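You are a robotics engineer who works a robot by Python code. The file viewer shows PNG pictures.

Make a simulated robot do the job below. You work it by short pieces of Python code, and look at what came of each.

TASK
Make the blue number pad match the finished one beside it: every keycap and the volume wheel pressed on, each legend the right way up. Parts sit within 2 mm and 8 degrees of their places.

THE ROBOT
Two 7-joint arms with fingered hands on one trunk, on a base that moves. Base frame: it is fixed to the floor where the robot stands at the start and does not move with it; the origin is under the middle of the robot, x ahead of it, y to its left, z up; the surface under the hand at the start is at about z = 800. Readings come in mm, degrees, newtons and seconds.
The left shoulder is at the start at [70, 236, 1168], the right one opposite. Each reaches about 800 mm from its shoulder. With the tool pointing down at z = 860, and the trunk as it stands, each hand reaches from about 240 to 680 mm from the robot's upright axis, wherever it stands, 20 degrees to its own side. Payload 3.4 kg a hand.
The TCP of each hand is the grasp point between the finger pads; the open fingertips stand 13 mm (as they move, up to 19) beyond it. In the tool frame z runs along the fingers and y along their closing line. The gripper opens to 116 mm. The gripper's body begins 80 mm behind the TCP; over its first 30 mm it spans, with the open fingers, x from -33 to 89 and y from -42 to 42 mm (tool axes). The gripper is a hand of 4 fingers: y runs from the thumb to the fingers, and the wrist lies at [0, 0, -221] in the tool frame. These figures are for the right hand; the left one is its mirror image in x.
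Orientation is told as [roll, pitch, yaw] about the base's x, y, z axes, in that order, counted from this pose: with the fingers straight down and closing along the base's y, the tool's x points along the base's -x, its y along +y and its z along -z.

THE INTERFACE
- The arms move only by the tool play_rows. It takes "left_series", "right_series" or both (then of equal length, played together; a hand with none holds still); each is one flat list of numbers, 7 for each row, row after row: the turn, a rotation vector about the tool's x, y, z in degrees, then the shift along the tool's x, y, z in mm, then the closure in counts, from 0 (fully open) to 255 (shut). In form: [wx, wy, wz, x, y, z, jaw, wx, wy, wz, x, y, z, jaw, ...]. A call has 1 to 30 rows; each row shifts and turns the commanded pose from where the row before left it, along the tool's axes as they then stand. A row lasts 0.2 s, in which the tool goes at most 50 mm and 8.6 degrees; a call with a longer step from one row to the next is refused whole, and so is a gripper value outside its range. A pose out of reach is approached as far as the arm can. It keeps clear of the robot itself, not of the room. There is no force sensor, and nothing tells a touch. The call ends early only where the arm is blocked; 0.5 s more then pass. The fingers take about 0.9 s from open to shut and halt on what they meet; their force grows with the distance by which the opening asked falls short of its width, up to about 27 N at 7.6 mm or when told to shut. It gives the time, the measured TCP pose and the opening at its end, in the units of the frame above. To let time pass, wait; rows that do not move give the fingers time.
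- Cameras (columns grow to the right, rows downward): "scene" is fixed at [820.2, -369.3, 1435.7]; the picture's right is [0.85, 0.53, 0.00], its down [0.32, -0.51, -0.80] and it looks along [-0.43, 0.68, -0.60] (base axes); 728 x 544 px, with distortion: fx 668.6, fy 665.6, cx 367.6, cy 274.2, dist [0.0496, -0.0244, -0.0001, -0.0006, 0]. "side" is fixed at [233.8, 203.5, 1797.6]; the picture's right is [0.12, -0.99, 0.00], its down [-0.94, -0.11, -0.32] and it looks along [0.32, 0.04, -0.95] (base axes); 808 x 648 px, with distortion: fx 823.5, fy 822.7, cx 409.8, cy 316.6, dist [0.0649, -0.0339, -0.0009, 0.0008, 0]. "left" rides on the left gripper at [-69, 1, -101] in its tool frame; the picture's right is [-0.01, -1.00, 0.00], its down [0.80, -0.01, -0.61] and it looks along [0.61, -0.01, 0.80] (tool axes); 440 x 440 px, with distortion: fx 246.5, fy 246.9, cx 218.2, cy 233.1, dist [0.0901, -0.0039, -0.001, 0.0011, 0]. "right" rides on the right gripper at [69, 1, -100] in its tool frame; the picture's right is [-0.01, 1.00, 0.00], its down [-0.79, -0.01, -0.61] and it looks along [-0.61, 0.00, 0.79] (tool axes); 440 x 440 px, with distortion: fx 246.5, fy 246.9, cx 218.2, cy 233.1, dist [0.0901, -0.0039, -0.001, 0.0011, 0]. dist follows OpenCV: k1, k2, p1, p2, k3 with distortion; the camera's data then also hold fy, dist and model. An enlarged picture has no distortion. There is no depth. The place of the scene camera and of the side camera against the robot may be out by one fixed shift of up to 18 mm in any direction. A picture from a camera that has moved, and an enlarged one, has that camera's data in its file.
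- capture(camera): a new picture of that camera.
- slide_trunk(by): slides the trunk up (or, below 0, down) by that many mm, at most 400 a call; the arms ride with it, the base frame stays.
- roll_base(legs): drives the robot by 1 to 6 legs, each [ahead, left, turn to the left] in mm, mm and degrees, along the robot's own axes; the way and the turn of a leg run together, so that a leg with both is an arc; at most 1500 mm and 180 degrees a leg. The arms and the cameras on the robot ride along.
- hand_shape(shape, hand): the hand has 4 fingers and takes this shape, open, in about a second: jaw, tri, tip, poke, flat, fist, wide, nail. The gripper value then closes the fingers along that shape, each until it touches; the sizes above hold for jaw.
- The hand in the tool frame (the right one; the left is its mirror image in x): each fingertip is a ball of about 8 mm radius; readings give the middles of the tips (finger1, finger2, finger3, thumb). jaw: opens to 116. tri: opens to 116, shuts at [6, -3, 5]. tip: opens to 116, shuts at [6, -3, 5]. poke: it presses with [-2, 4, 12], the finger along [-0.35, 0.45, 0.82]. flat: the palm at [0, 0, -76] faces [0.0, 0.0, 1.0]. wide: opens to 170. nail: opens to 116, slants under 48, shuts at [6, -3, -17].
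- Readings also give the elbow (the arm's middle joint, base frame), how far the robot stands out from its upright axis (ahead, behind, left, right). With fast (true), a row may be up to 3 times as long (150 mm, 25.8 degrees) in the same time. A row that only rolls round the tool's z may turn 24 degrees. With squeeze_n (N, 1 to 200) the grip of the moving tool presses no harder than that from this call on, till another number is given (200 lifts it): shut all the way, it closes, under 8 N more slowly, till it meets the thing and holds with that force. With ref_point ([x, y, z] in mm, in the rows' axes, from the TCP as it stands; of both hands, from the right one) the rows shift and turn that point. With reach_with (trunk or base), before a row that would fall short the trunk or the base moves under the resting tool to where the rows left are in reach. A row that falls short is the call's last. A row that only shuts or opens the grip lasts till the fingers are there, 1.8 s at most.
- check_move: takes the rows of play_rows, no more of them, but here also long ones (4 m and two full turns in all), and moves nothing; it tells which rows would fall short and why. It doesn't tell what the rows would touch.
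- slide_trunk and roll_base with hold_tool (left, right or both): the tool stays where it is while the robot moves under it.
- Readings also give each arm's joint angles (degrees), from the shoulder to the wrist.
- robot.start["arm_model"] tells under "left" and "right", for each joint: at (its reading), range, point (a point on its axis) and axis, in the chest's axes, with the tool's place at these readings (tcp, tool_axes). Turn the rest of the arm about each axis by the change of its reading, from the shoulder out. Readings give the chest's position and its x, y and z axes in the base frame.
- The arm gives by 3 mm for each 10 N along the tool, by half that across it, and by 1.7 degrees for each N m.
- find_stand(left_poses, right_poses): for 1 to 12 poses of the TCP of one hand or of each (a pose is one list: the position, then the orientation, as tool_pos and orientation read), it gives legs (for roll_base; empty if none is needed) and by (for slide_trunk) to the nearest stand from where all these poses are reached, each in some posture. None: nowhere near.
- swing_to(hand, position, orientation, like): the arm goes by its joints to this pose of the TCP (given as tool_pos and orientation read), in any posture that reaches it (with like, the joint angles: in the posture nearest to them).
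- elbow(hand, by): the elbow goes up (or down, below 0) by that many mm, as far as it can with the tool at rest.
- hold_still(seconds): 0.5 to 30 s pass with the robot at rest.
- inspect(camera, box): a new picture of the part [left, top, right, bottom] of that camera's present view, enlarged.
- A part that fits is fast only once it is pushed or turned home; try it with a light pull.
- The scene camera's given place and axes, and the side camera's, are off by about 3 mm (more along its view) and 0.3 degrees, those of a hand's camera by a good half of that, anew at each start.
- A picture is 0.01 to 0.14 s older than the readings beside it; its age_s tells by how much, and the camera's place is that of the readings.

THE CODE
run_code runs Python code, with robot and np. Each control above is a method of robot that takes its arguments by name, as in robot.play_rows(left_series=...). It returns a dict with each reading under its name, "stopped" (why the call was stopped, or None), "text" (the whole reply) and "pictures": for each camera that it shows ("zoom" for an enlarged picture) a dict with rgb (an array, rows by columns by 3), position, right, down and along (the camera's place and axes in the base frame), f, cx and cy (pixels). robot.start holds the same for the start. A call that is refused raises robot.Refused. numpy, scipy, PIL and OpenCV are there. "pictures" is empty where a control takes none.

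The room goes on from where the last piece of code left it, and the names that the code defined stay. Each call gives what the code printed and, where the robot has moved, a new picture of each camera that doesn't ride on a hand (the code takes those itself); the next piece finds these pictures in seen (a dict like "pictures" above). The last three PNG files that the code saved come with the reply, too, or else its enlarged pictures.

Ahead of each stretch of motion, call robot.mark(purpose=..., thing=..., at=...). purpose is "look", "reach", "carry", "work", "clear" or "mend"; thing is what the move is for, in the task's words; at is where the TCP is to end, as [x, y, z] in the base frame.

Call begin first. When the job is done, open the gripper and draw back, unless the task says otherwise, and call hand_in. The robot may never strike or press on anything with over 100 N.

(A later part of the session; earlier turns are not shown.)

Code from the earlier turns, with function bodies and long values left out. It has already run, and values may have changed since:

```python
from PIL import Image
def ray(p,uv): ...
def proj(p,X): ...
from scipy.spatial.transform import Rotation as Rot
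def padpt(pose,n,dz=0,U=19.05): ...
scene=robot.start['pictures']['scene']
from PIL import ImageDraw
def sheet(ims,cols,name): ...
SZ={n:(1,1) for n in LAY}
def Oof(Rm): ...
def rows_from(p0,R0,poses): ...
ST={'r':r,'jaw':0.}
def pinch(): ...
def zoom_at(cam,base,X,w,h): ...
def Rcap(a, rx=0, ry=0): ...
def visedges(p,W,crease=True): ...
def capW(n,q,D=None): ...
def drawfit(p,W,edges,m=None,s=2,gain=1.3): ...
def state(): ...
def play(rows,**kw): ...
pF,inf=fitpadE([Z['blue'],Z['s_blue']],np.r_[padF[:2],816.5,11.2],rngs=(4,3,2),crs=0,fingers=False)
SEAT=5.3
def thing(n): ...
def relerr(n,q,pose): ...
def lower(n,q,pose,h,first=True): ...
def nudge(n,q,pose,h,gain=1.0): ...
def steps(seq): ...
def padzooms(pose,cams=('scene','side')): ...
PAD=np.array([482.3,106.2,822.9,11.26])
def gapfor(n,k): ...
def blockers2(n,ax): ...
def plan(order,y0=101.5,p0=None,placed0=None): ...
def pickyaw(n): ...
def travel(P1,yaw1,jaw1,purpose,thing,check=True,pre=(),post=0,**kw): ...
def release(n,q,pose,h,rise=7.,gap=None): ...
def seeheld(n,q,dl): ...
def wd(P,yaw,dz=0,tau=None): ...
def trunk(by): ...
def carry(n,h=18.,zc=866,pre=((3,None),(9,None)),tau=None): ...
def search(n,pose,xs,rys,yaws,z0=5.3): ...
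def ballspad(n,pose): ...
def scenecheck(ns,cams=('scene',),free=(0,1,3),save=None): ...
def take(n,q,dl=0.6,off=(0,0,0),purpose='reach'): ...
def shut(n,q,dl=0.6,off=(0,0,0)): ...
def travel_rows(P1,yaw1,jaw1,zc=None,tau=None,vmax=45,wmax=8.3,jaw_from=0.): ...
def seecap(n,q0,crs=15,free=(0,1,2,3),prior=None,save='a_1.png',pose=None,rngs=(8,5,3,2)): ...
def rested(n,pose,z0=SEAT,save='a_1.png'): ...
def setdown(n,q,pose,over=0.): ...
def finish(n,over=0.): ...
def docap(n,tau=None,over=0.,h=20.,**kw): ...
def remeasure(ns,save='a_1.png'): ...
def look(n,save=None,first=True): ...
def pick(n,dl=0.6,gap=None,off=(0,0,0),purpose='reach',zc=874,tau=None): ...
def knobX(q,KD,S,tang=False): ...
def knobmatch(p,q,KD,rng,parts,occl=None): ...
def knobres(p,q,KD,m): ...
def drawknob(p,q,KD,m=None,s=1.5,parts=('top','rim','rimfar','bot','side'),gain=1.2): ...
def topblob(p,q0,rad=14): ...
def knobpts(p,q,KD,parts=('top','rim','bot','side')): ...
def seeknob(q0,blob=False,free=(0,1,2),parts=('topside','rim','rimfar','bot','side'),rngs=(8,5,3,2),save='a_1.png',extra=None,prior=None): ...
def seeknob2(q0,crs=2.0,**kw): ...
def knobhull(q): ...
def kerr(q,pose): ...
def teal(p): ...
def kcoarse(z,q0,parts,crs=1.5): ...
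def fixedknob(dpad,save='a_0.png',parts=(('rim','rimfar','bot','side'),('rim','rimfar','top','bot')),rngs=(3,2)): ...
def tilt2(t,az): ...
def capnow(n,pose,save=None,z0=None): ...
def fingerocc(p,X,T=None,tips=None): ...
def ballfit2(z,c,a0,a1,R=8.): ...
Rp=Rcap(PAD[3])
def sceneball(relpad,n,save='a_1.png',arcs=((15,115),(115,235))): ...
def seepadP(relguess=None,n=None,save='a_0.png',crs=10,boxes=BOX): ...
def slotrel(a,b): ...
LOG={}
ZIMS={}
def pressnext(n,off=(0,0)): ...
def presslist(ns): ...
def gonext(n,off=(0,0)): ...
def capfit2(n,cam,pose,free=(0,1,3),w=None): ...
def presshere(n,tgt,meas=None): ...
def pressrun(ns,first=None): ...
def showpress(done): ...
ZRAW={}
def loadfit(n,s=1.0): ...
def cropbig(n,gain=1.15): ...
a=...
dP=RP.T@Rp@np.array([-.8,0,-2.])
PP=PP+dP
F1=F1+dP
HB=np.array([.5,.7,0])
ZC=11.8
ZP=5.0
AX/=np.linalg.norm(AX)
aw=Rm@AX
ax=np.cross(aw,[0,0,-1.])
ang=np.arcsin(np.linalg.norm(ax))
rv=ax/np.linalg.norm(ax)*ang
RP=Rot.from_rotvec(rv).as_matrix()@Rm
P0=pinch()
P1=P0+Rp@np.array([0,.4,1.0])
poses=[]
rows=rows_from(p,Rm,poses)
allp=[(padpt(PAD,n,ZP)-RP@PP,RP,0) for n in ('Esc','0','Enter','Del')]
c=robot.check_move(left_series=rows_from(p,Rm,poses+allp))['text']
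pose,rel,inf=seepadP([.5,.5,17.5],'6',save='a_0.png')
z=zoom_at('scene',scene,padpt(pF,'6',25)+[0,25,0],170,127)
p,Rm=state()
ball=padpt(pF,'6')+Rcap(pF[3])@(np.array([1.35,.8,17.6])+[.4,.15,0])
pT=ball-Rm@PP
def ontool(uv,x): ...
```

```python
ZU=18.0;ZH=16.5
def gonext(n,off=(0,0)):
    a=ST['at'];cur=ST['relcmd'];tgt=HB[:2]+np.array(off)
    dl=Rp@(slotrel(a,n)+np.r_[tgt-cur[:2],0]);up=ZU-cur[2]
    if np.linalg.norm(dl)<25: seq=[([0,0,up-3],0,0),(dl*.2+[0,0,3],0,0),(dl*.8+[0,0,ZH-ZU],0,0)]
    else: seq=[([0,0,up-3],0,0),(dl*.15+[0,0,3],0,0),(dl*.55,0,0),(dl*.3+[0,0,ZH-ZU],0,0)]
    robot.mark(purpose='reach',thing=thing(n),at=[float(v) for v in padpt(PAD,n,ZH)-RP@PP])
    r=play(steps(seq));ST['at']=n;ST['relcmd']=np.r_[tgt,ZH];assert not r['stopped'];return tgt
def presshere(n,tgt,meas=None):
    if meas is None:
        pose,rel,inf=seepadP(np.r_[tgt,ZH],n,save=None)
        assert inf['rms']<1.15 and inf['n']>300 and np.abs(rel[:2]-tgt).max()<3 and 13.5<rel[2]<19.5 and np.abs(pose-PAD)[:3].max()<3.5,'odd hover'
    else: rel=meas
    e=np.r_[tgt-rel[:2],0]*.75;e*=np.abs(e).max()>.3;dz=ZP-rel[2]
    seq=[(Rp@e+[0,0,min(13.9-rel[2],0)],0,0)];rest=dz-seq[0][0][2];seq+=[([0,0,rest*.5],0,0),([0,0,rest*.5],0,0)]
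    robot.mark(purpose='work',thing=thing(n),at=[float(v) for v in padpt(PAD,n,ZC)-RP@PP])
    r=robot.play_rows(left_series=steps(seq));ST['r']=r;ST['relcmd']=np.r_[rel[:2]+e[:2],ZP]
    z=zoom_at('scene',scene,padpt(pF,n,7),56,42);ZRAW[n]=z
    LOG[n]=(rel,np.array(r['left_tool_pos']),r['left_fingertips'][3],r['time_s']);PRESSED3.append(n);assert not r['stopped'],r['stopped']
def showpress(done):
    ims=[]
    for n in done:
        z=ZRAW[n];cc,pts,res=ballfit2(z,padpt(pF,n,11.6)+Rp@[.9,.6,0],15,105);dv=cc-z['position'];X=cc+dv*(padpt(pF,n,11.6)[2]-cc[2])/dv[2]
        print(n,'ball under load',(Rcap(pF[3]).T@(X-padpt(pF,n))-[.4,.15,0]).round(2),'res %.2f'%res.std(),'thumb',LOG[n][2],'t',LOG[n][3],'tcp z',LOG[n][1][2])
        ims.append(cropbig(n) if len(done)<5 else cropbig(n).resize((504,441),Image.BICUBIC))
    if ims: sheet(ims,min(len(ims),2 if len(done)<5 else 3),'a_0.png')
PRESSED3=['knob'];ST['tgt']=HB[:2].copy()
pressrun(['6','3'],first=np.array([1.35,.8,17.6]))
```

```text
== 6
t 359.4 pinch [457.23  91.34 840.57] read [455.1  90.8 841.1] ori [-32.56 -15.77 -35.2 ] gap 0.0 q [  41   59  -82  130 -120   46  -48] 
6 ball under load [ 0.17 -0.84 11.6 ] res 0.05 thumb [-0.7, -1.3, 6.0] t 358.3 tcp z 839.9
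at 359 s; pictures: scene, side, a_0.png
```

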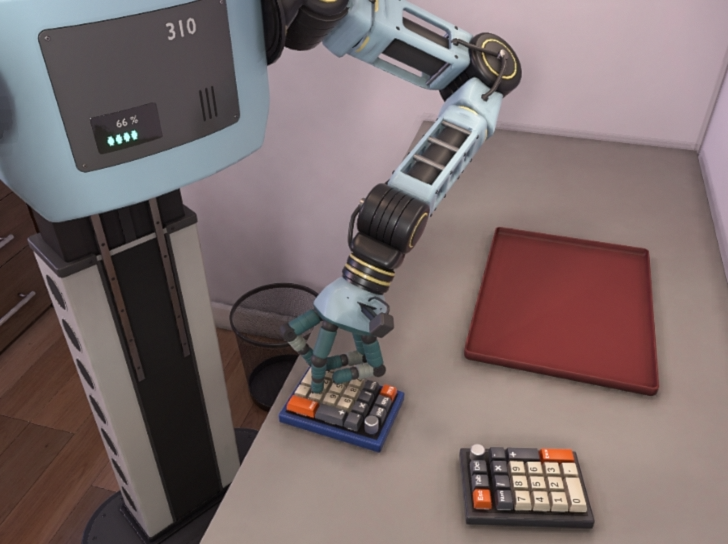

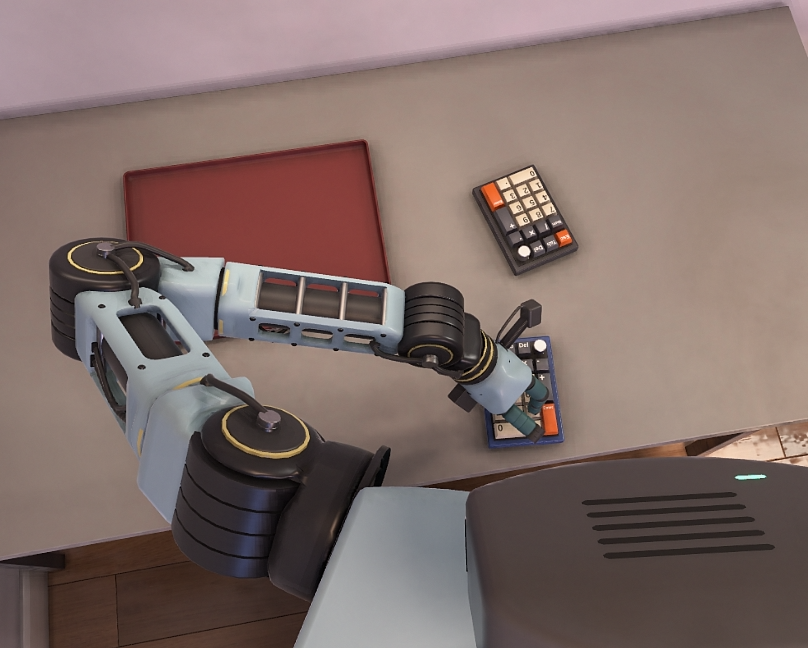

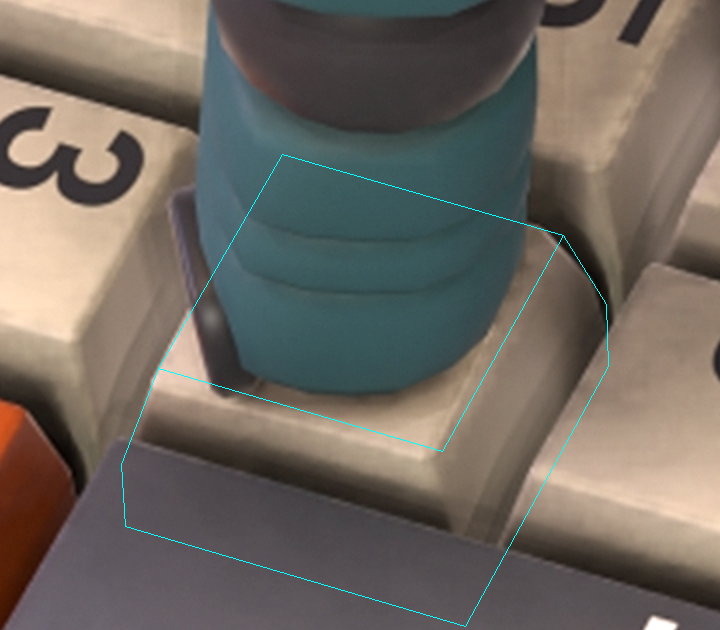

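```python
zt=RP[:,2];DZ=-np.r_[zt[:2],0]/np.linalg.norm(zt[:2]);print(Rp.T@DZ)
LATC=np.array([1.0,1.5,0])
def presshere(n,tgt,meas=None):
    if meas is None:
        pose,rel,inf=seepadP(np.r_[tgt,ZH],n,save=None)
        assert inf['rms']<1.15 and inf['n']>300 and np.abs(rel[:2]-tgt).max()<3 and 13.5<rel[2]<19.5 and np.abs(pose-PAD)[:3].max()<3.5,'odd hover'
    else: rel=meas
    e=np.r_[tgt-rel[:2],0]*.75;e*=np.abs(e).max()>.3;dz=ZP-rel[2];L=Rp@LATC
    seq=[(Rp@e+[0,0,min(13.9-rel[2],0)],0,0)];rest=dz-seq[0][0][2];seq+=[(L*.35+[0,0,rest*.5],0,0),(L*.65+[0,0,rest*.5],0,0)]
    robot.mark(purpose='work',thing=thing(n),at=[float(v) for v in padpt(PAD,n,ZC)-RP@PP])
    r=robot.play_rows(left_series=steps(seq));ST['r']=r;ST['relcmd']=np.r_[rel[:2]+e[:2]+LATC[:2],ZP]
    z=zoom_at('scene',scene,padpt(pF,n,7),56,42);ZRAW[n]=z
    LOG[n]=(rel,np.array(r['left_tool_pos']),r['left_fingertips'][3],r['time_s']);PRESSED3.append(n);assert not r['stopped'],r['stopped']
def gonext(n,off=(0,0)):
    a=ST['at'];cur=ST['relcmd'];tgt=HB[:2]+np.array(off);L=Rp@LATC
    dl=Rp@(slotrel(a,n)+np.r_[tgt-cur[:2],0])+L;up=ZU-cur[2]
    if np.linalg.norm(dl)<25: seq=[(-L+[0,0,up-3],0,0),(dl*.2+[0,0,3],0,0),(dl*.8+[0,0,ZH-ZU],0,0)]
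    else: seq=[(-L+[0,0,up-3],0,0),(dl*.15+[0,0,3],0,0),(dl*.55,0,0),(dl*.3+[0,0,ZH-ZU],0,0)]
    robot.mark(purpose='reach',thing=thing(n),at=[float(v) for v in padpt(PAD,n,ZH)-RP@PP])
    r=play(steps(seq));ST['at']=n;ST['relcmd']=np.r_[tgt,ZH];assert not r['stopped'];return tgt
pressrun(['3','.'])
```

```text
[0.405 0.914 0.   ]
== 3
 pad [482.89 105.83 823.58  11.19] rms 0.91 n 1968 sd [0.02 0.02 0.04 0.03]
 ball rel 3 [ 0.58  0.29 16.99]
t 361.8 pinch [438.18  88.27 840.22] read [438.   88.6 841.5] ori [-32.65 -15.98 -35.09] gap 0.0 q [  39   59  -82  132 -125   46  -44] 
3 ball under load [ 1.51 -0.32 11.6 ] res 0.06 thumb [-0.8, -1.6, 5.8] t 360.6 tcp z 840.4
at 362 s; pictures: scene, side, a_0.png
```

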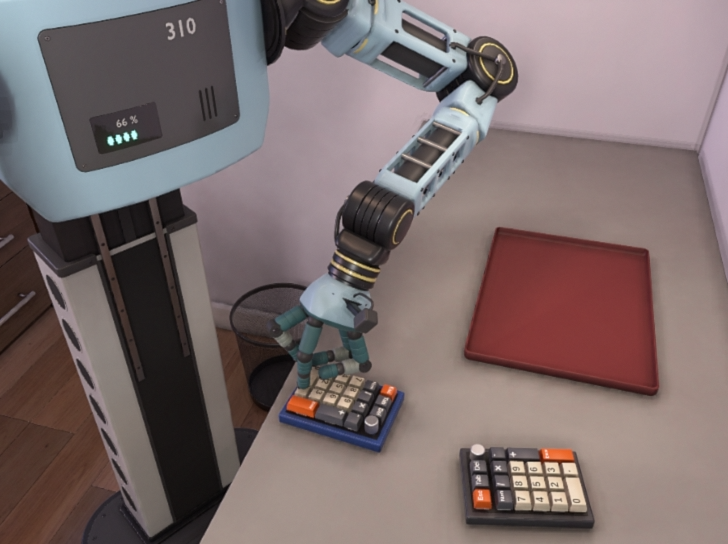

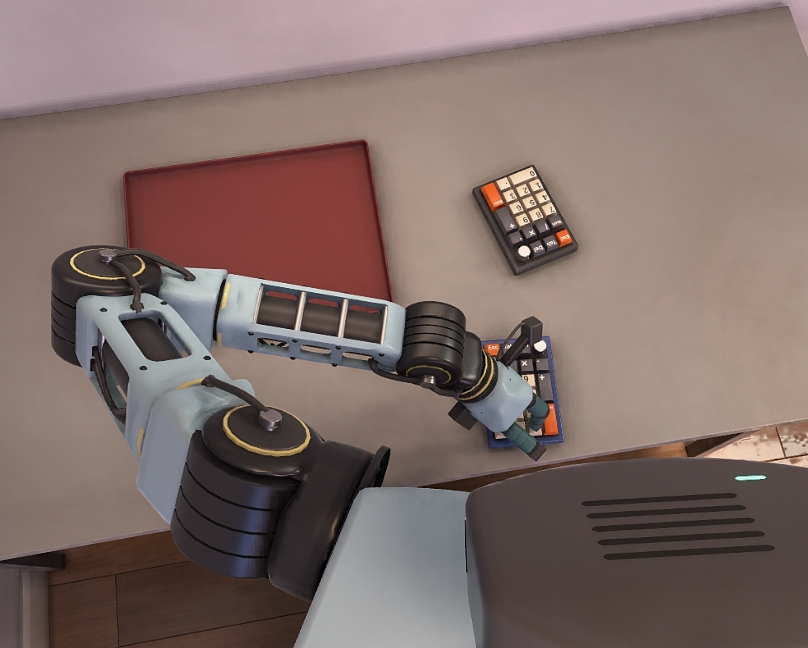

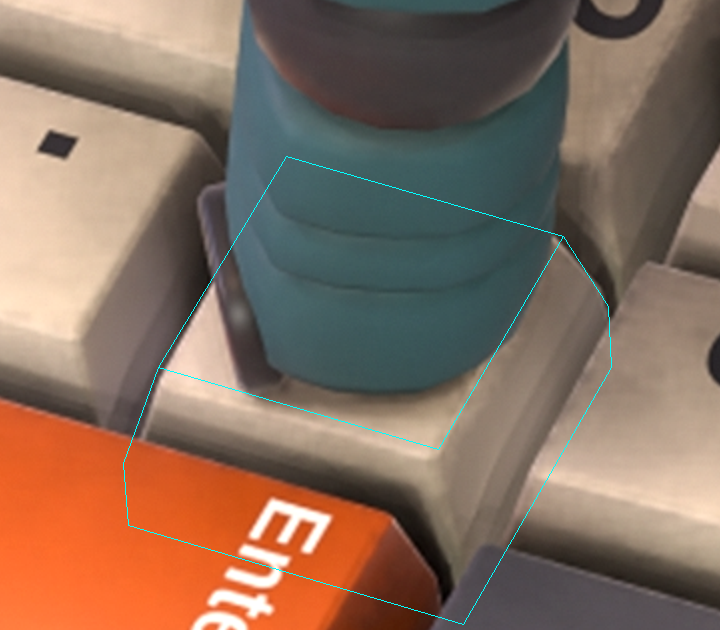

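```python
def cropref(z,n,gain=1.1,s=2,others=()):
    im=Image.fromarray(np.clip(z['rgb']*gain,0,255).astype(np.uint8));im=im.resize((int(im.size[0]*s),int(im.size[1]*s)),Image.BICUBIC);dr=ImageDraw.Draw(im)
    for m in (n,)+tuple(others):
        W=capW(m,np.r_[padpt(pF,m,SEAT)+Rp@[.4,.15,0],pF[3]]);uv=(proj(z,W[8:])+.5)*s
        for x in uv: dr.ellipse([x[0]-3,x[1]-3,x[0]+3,x[1]+3],outline='red')
    u=proj(z,padpt(pF,n,SEAT))[0]*s
    return im.crop((int(u[0]-360),int(u[1]-300),int(u[0]+360),int(u[1]+330)))
a=[]
for n in ('3','6'):
    a+=[cropref(ZRAW[n],n,others=('.','6','3','9')),cropref(zoom_at('scene',scene,padpt(pF,n,7),56,42),n,others=('.','6','3','9'))]
sheet(a,2,'a_0.png')
```

```text
at 362 s; pictures: a_0.png
```

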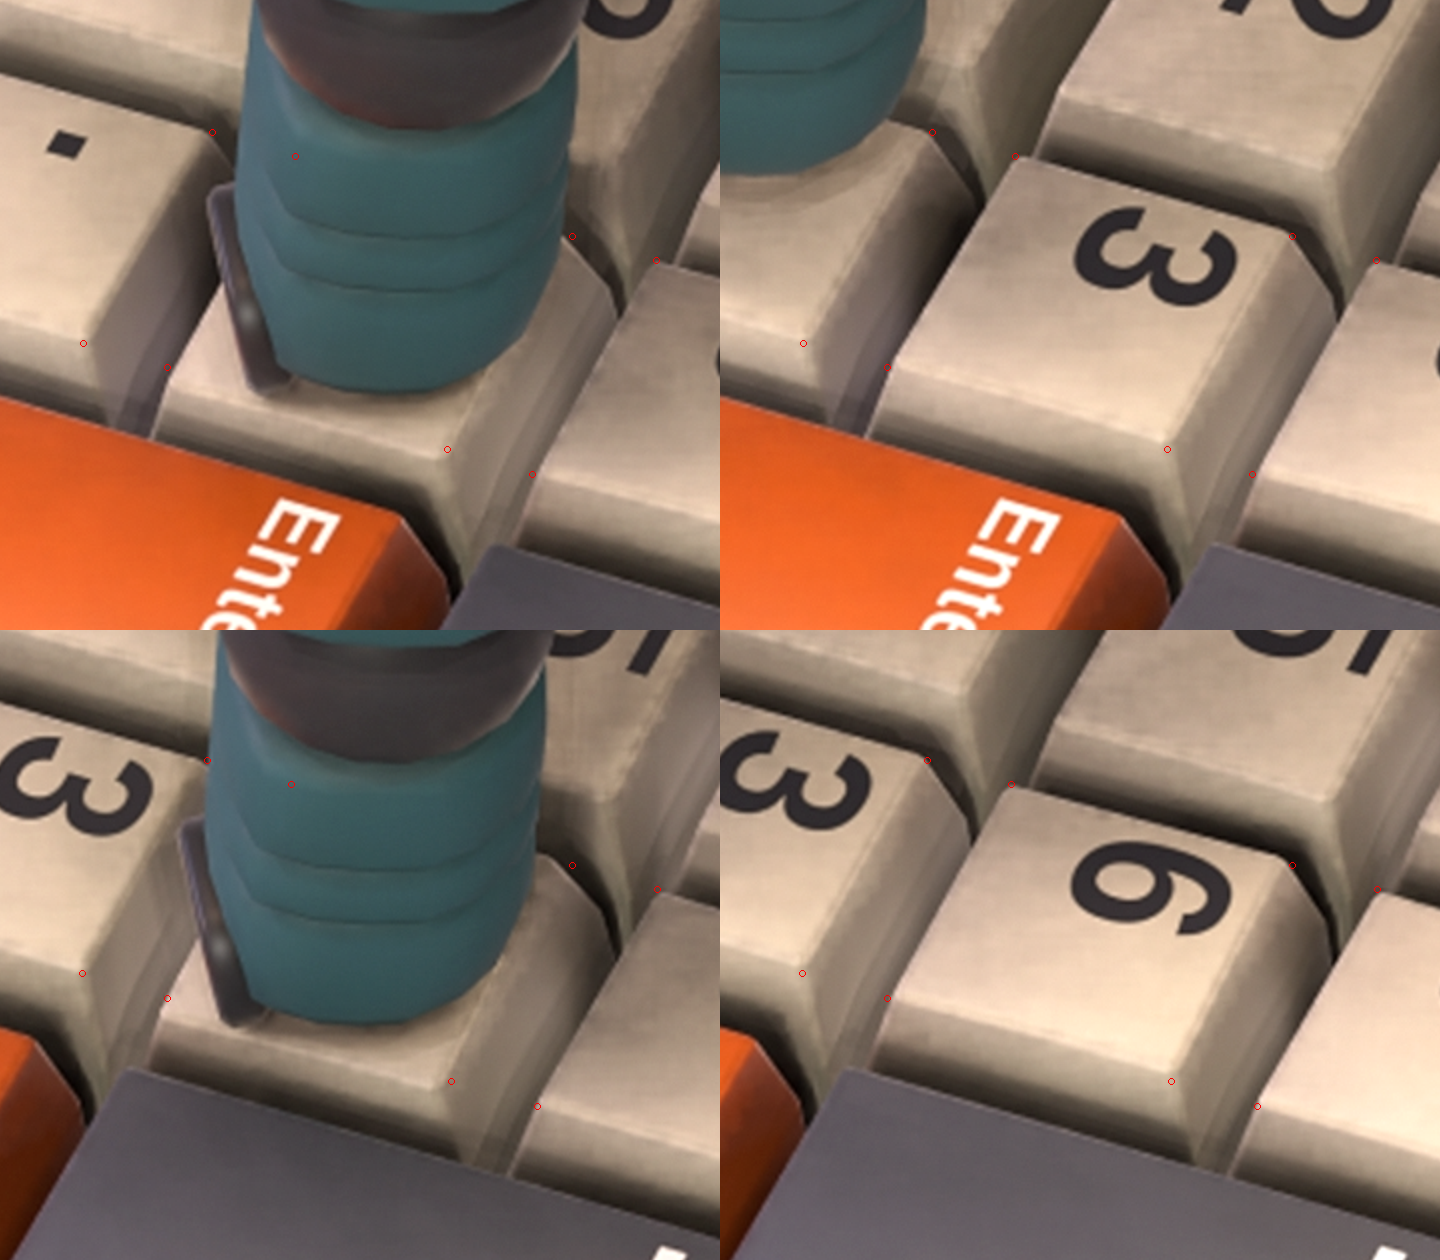

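```python
def showpress(done):
    ims=[]
    for n in done:
        z=ZRAW[n];cc,pts,res=ballfit2(z,padpt(pF,n,11.6)+Rp@[.9,.6,0],15,105);dv=cc-z['position'];X=cc+dv*(padpt(pF,n,11.6)[2]-cc[2])/dv[2]
        print(n,'ball under load',(Rcap(pF[3]).T@(X-padpt(pF,n))-[.4,.15,0]).round(2),'res %.2f'%res.std(),'thumb',LOG[n][2],'t',LOG[n][3],'tcp z',LOG[n][1][2])
        ims.append(cropref(z,n,gain=1.1 if n.isdigit() or n=='.' else 1.5,s=2 if SZ.get(n,(1,1))==(1,1) else 1.6))
    if ims: sheet(ims,min(len(ims),2),'a_0.png')
LATC_old=LATC.copy();LATC=np.array([.8,2.0,0]);HB=np.array([.5,.9,0]);ST['tgt']=HB[:2].copy()
pressrun(['.','Enter','+','-','x'])
```

```text
== .
 pad [482.99 105.17 824.3   11.2 ] rms 0.88 n 1792 sd [0.02 0.02 0.06 0.02]
 ball rel . [ 0.39  1.64 15.92]
t 363.7 pinch [451.03  69.57 839.13] read [449.4  69.2 840.3] ori [-32.66 -15.84 -35.14] gap 0.0 q [  42   55  -83  129 -123   47  -44] 
== Enter
 pad [482.86 104.59 822.99  11.33] rms 0.80 n 1350 sd [0.02 0.01 0.04 0.03]
 ball rel Enter [ 0.01  0.5  16.14]
t 366.2 pinch [489.25  77.49 839.73] read [488.4  77.3 840.7] ori [-32.68 -16.01 -35.16] gap 0.0 q [  45   56  -82  124 -113   46  -52] 
== +
 pad [483.   104.48 823.16  11.23] rms 0.61 n 1370 sd [0.02 0.01 0.03 0.02]
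 ball rel + [ 0.88  0.89 16.57]
t 368.8 pinch [517.91  82.14 839.37] read [516.7  83.2 839.8] ori [-32.71 -15.84 -35.07] gap 0.0 q [  46   56  -80  119 -107   47  -59] 
== -
 pad [483.71 104.25 822.72  11.37] rms 0.70 n 1020 sd [0.04 0.02 0.06 0.03]
 ball rel - [ 0.6   0.16 16.64]
t 371.1 pinch [513.14 100.93 839.92] read [512.1 101.4 838.9] ori [-32.71 -15.93 -35.07] gap 0.0 q [  45   60  -80  121 -106   45  -61] 
. ball under load [ 0.91  0.91 11.6 ] res 0.05 thumb [-0.6, -0.2, 6.1] t 362.7 tcp z 840.1
Enter ball under load [ 1.04  1.02 11.6 ] res 0.04 thumb [-2.0, -1.0, 5.8] t 364.7 tcp z 839.6
+ ball under load [ 1.3   0.41 11.6 ] res 0.07 thumb [-1.1, -2.5, 6.6] t 367.4 tcp z 840.7
- ball under load [ 0.78  0.47 11.6 ] res 0.06 thumb [-1.5, -1.3, 6.9] t 370.0 tcp z 841.8
at 371 s; pictures: scene, side, a_0.png
```

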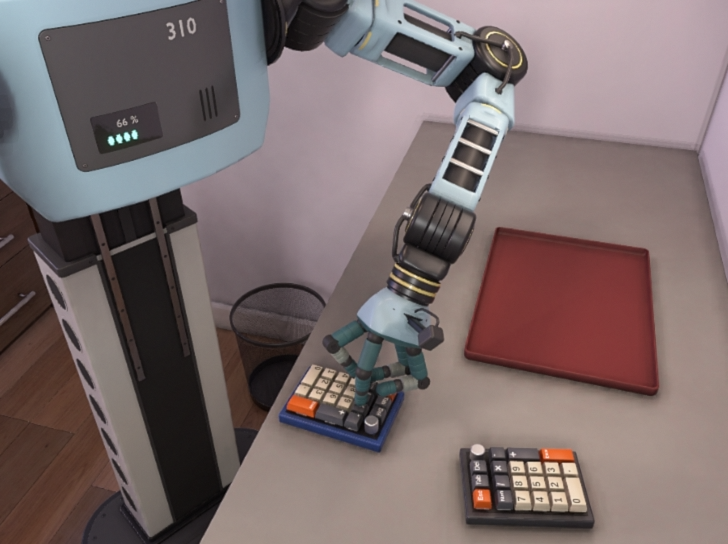

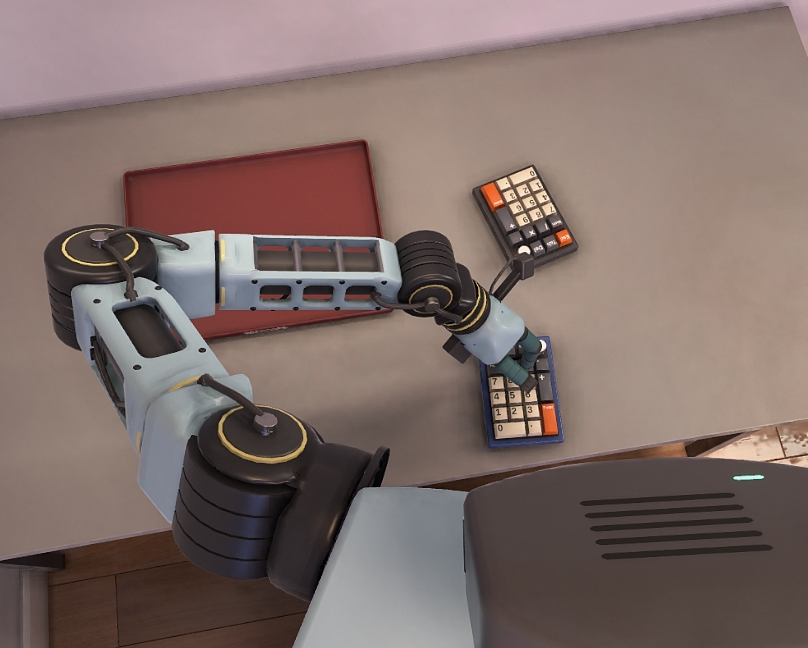

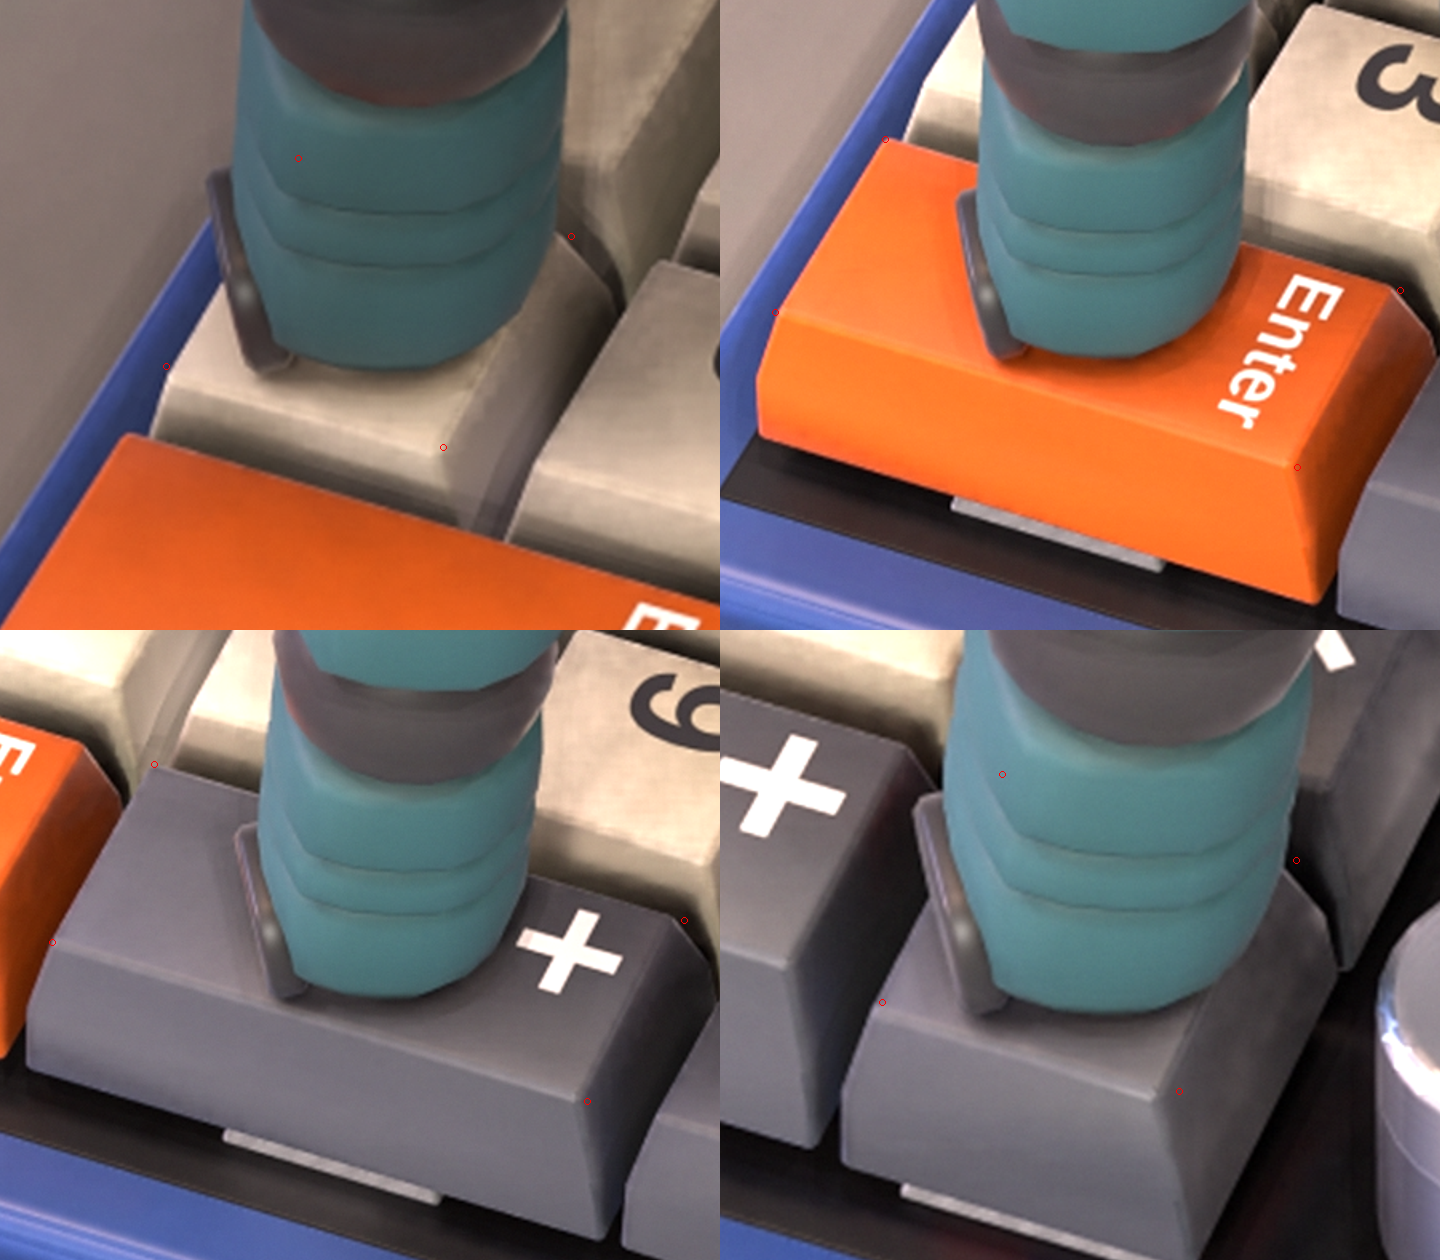

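```python
for n in ('Enter','+','-'): loadfit(n)
LATC=np.array([1.1,2.0,0]);HB=np.array([.7,.9,0]);ST['tgt']=HB[:2].copy()
pressrun(['x','Del','Tab','/','8'])
for n in ('x','Del','Tab','/'): loadfit(n)
```

```text
Enter load top [-1.28  2.05  2.71] yaw -0.58 tilt [ 2.3 -0.6] rms 0.44 174
+ load top [-0.59  0.47  4.52] yaw -0.56 tilt [ 2.4 -0.7] rms 0.44 184
- load top [-0.41 -1.38  5.5 ] yaw -1.28 tilt [ 4.1 -1.8] rms 0.71 104
== x
 pad [483.62 104.02 823.78  11.29] rms 0.65 n 1147 sd [0.03 0.02 0.05 0.03]
 ball rel x [-0.23  0.72 16.13]
t 373.5 pinch [535.54 106.07 840.87] read [534.6 107.3 840.7] ori [-32.76 -15.93 -35.15] gap 0.0 q [  46   59  -78  117 -100   46  -66] 
== Del
 pad [482.67 104.36 824.36  11.2 ] rms 0.61 n 701 sd [0.05 0.02 0.07 0.03]
 ball rel Del [ 0.76  0.94 16.51]
t 376.0 pinch [531.7  124.6  840.24] read [532.2 125.9 839.7] ori [-32.65 -15.94 -35.16] gap 0.0 q [ 45  63 -78 119 -98  45 -69] 
== Tab
 pad [482.8  103.99 824.27  11.15] rms 0.55 n 1059 sd [0.04 0.04 0.06 0.03]
 ball rel Tab [ 0.53  1.23 15.98]
t 378.4 pinch [508.62 122.41 840.83] read [508.8 121.4 840.2] ori [-32.67 -15.85 -35.19] gap 0.0 q [  43   64  -79  124 -104   44  -64] 
== /
 pad [482.8  105.7  824.58  11.21] rms 0.65 n 1777 sd [0.02 0.02 0.04 0.02]
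 ball rel / [-0.01  1.85 16.25]
t 380.6 pinch [491.85 117.52 841.3 ] read [490.6 117.  841.1] ori [-32.62 -15.96 -35.17] gap 0.0 q [  44   64  -82  127 -108   43  -59] 
x ball under load [ 1.21  0.84 11.6 ] res 0.06 thumb [-1.9, -1.7, 7.8] t 372.3 tcp z 839.9
Del ball under load [ 1.64  1.16 11.6 ] res 0.06 thumb [-0.3, -2.0, 5.5] t 374.7 tcp z 840.9
Tab ball under load [ 1.24  1.32 11.6 ] res 0.81 thumb [-1.9, -2.1, 6.6] t 377.1 tcp z 839.8
/ ball under load [ 2.25  1.05 11.6 ] res 0.06 thumb [-1.0, -1.4, 7.6] t 379.5 tcp z 839.7
x load top [-0.48  0.28  4.13] yaw -0.20 tilt [ 3.4 -1.6] rms 0.23 65
Del load top [-0.36 -0.33  5.09] yaw 0.15 tilt [ 2.6 -1.8] rms 0.26 44
Tab load top [-0.35 -0.71  5.65] yaw -0.61 tilt [ 2.  -1.3] rms 0.21 64
/ load top [-0.69  0.5   3.99] yaw -0.48 tilt [ 2.9 -0.7] rms 0.32 68
at 381 s; pictures: scene, side, a_0.png
```

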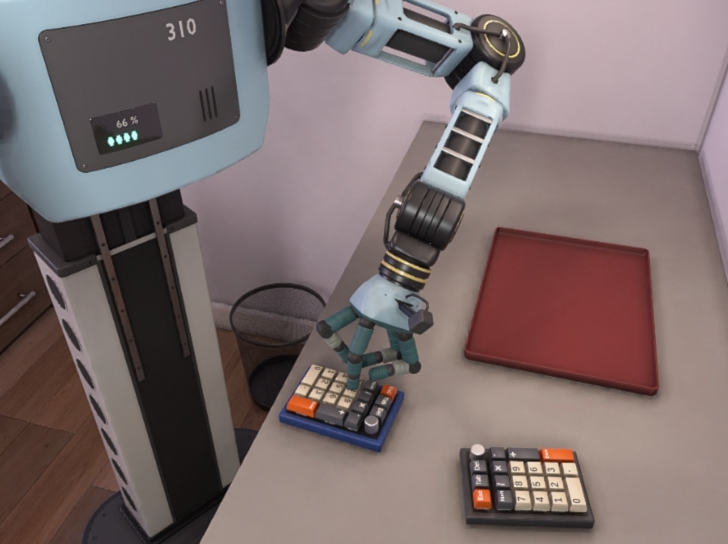

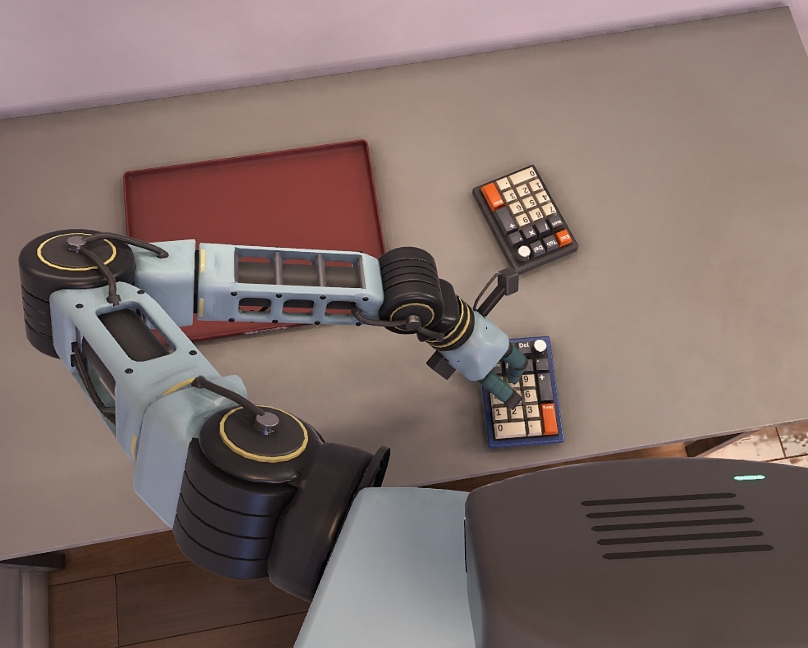

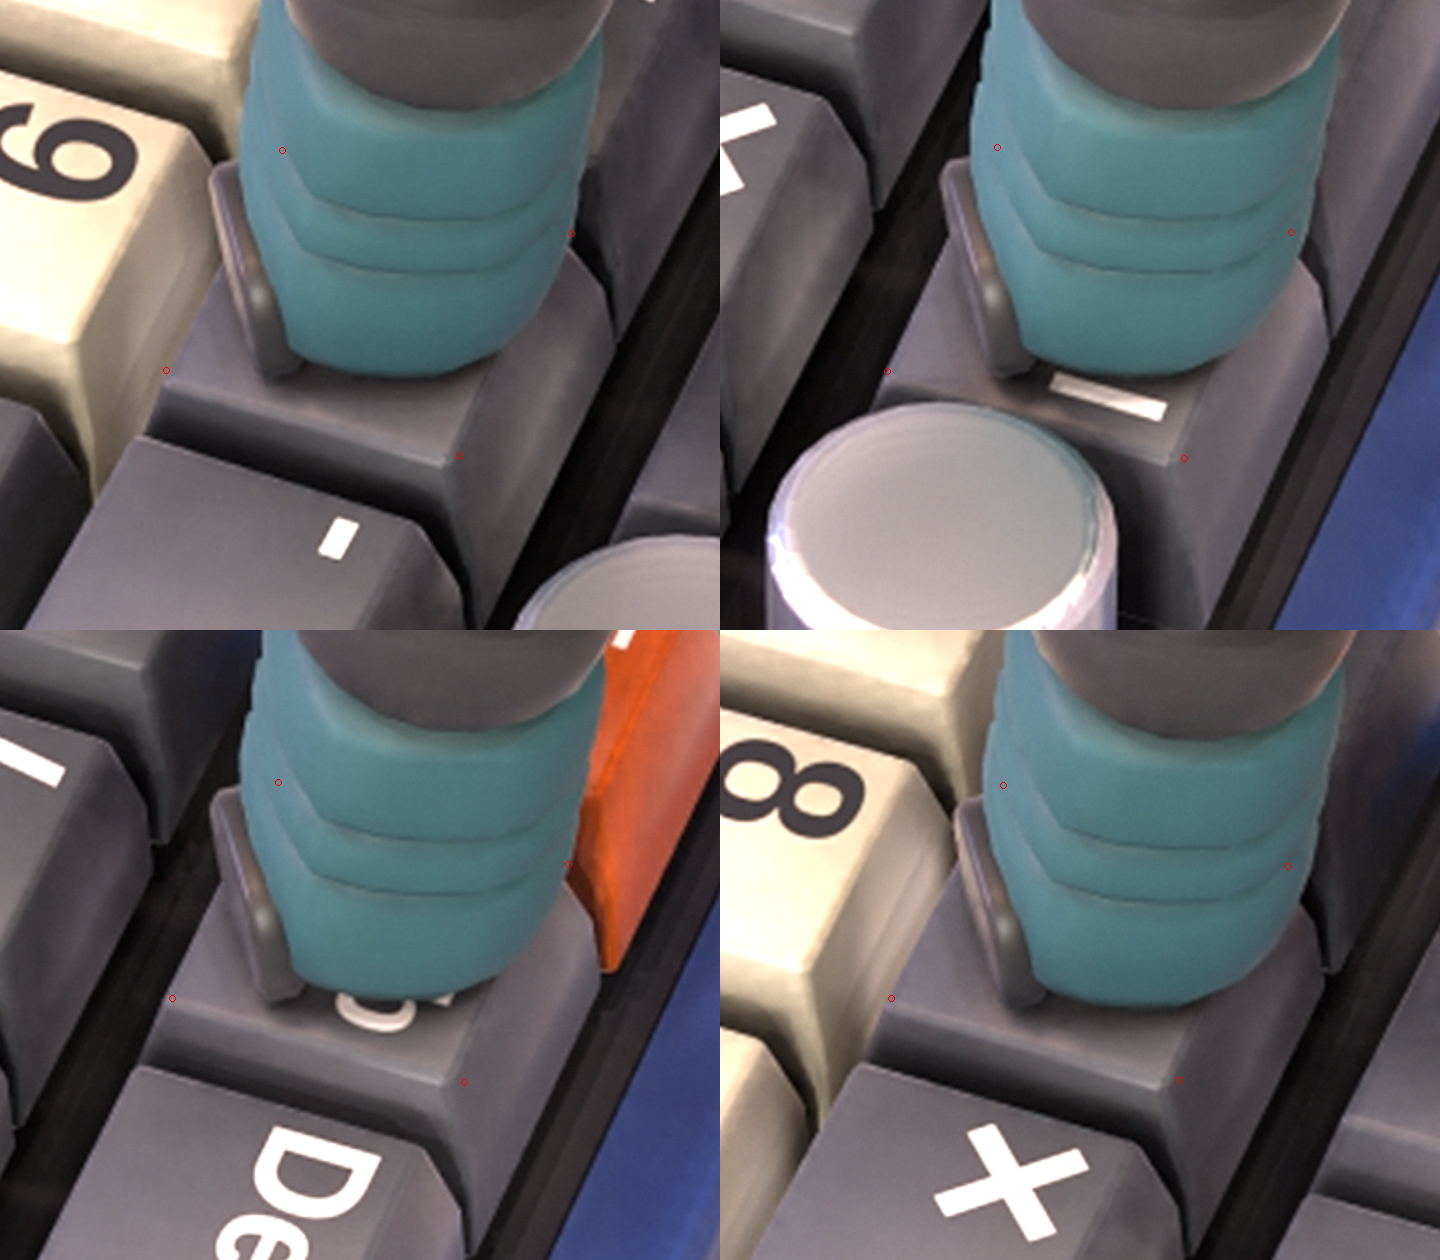

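```python
HB=np.array([.6,.9,0]);ST['tgt']=HB[:2].copy();LATC=np.array([1.0,2.1,0])
pressrun(['8','9','6','5','2'])
```

```text
== 8
 pad [483.21 104.72 823.94  11.23] rms 0.78 n 2123 sd [0.01 0.02 0.04 0.02]
 ball rel 8 [ 1.45  1.35 17.36]
t 382.9 pinch [494.81  98.96 840.31] read [494.  100.1 841. ] ori [-32.53 -15.82 -35.23] gap 0.0 q [  44   60  -81  125 -110   45  -57] 
== 9
 pad [483.1  105.32 823.72  11.21] rms 0.84 n 1479 sd [0.02 0.02 0.05 0.03]
 ball rel 9 [ 0.73  1.01 16.59]
t 385.3 pinch [475.72  93.1  840.47] read [475.1  94.1 840.4] ori [-32.57 -15.94 -35.07] gap 0.0 q [  43   60  -82  127 -115   45  -52] 
== 6
 pad [482.37 103.84 823.95  11.46] rms 0.81 n 1931 sd [0.01 0.01 0.03 0.02]
 ball rel 6 [ 0.87  0.32 16.52]
t 387.4 pinch [471.66 113.97 839.11] read [471.1 113.5 841. ] ori [-32.63 -15.97 -35.14] gap 0.0 q [  42   64  -82  129 -113   43  -55] 
== 5
 pad [482.81 105.59 823.    11.3 ] rms 0.79 n 2531 sd [0.01 0.01 0.03 0.02]
 ball rel 5 [ 0.24  0.88 16.11]
t 389.7 pinch [455.38 109.89 840.34] read [452.5 110.  841.3] ori [-32.53 -15.92 -35.19] gap 0.0 q [  40   64  -82  132 -118   44  -50] 
8 ball under load [ 1.44  0.65 11.6 ] res 0.05 thumb [-0.9, -2.0, 7.2] t 381.8 tcp z 840.3
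9 ball under load [ 1.53 -0.01 11.6 ] res 0.05 thumb [-1.1, -1.7, 6.6] t 384.1 tcp z 840.6
6 ball under load [ 1.57  0.66 11.6 ] res 0.05 thumb [-1.4, -1.1, 7.4] t 386.3 tcp z 840.4
5 ball under load [ 0.43  0.23 11.6 ] res 0.05 thumb [-0.9, -1.8, 7.5] t 388.6 tcp z 840.8
at 390 s; pictures: scene, side, a_0.png
```

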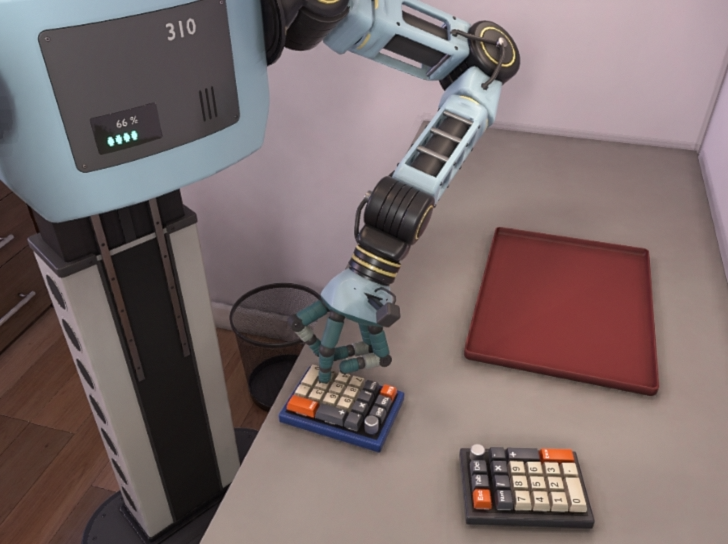

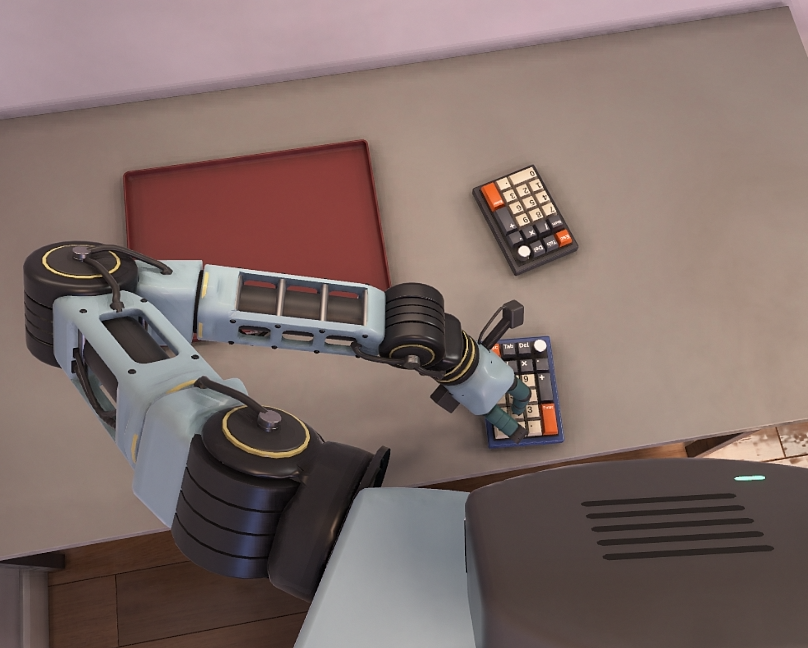

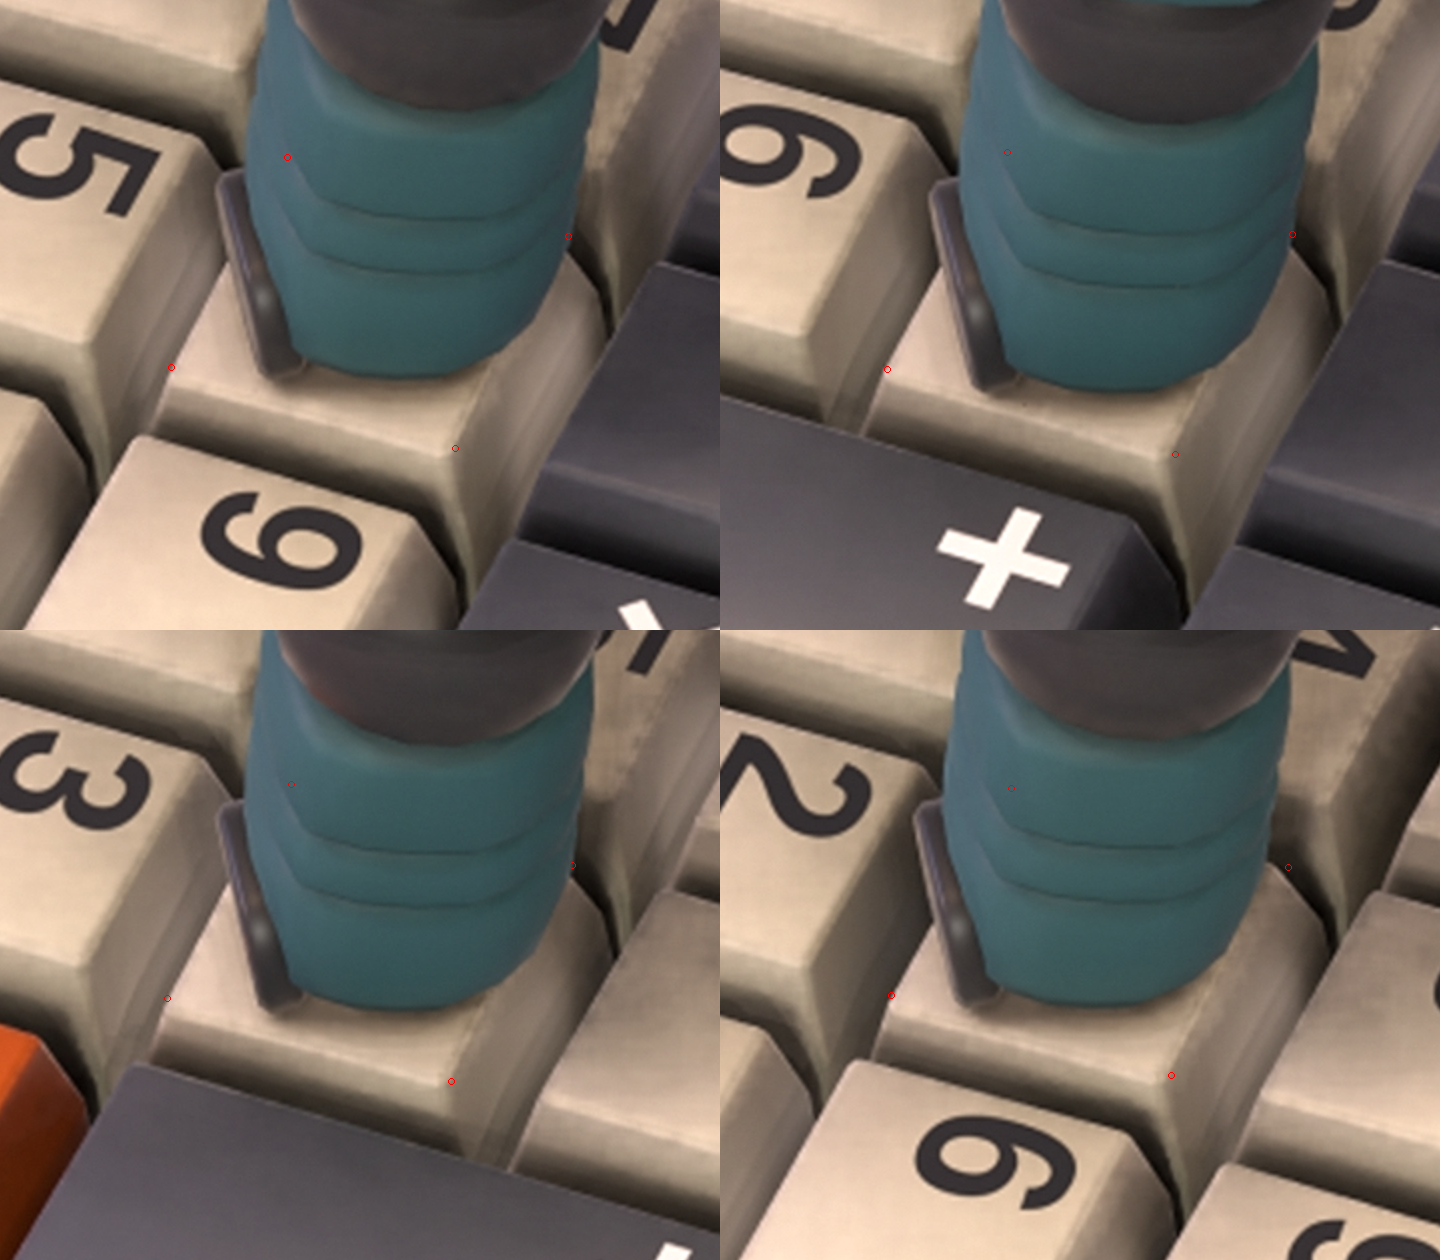

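```python
pressrun(['2','0','1','4','7'])
```

```text
== 2
 pad [483.76 105.38 823.57  11.31] rms 0.78 n 2531 sd [0.01 0.01 0.03 0.02]
 ball rel 2 [ 1.64  0.46 16.77]
t 392.0 pinch [433.06 114.91 840.42] read [431.5 114.9 842.4] ori [-32.64 -15.95 -35.08] gap 0.0 q [  37   66  -82  136 -124   43  -47] 
== 0
 pad [483.95 104.73 823.12  11.43] rms 0.74 n 2114 sd [0.02 0.02 0.05 0.02]
 ball rel 0 [-0.24  1.01 17.3 ]
t 394.6 pinch [449.95 128.11 840.88] read [449.5 128.  841.3] ori [-32.63 -15.87 -35.25] gap 0.0 q [  40   68  -84  134 -117   41  -53] 
== 1
 pad [482.81 104.82 824.23  11.29] rms 0.66 n 2402 sd [0.01 0.01 0.03 0.02]
 ball rel 1 [ 0.91  0.69 16.66]
t 396.6 pinch [468.9  133.16 840.15] read [468.4 134.4 840.9] ori [-32.68 -15.97 -35.18] gap 0.0 q [  42   68  -83  131 -111   41  -58] 
== 4
 pad [483.56 105.12 823.84  11.34] rms 0.74 n 2571 sd [0.01 0.02 0.03 0.02]
 ball rel 4 [ 0.66  1.8  16.31]
t 398.7 pinch [487.21 134.22 838.73] read [485.3 135.9 841.1] ori [-32.64 -15.8  -35.12] gap 0.0 q [  43   68  -82  128 -107   42  -62] 
2 ball under load [ 0.69  0.64 11.6 ] res 0.05 thumb [-0.9, -2.2, 7.0] t 390.8 tcp z 839.9
0 ball under load [ 0.69  0.81 11.6 ] res 0.04 thumb [-2.7, -2.3, 7.5] t 393.2 tcp z 840.2
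1 ball under load [ 1.46  0.83 11.6 ] res 0.06 thumb [-1.6, -1.4, 5.4] t 395.6 tcp z 840.2
4 ball under load [ 0.14  0.25 11.6 ] res 0.07 thumb [-0.7, -2.2, 7.1] t 397.7 tcp z 839.1
at 399 s; pictures: scene, side, a_0.png
```

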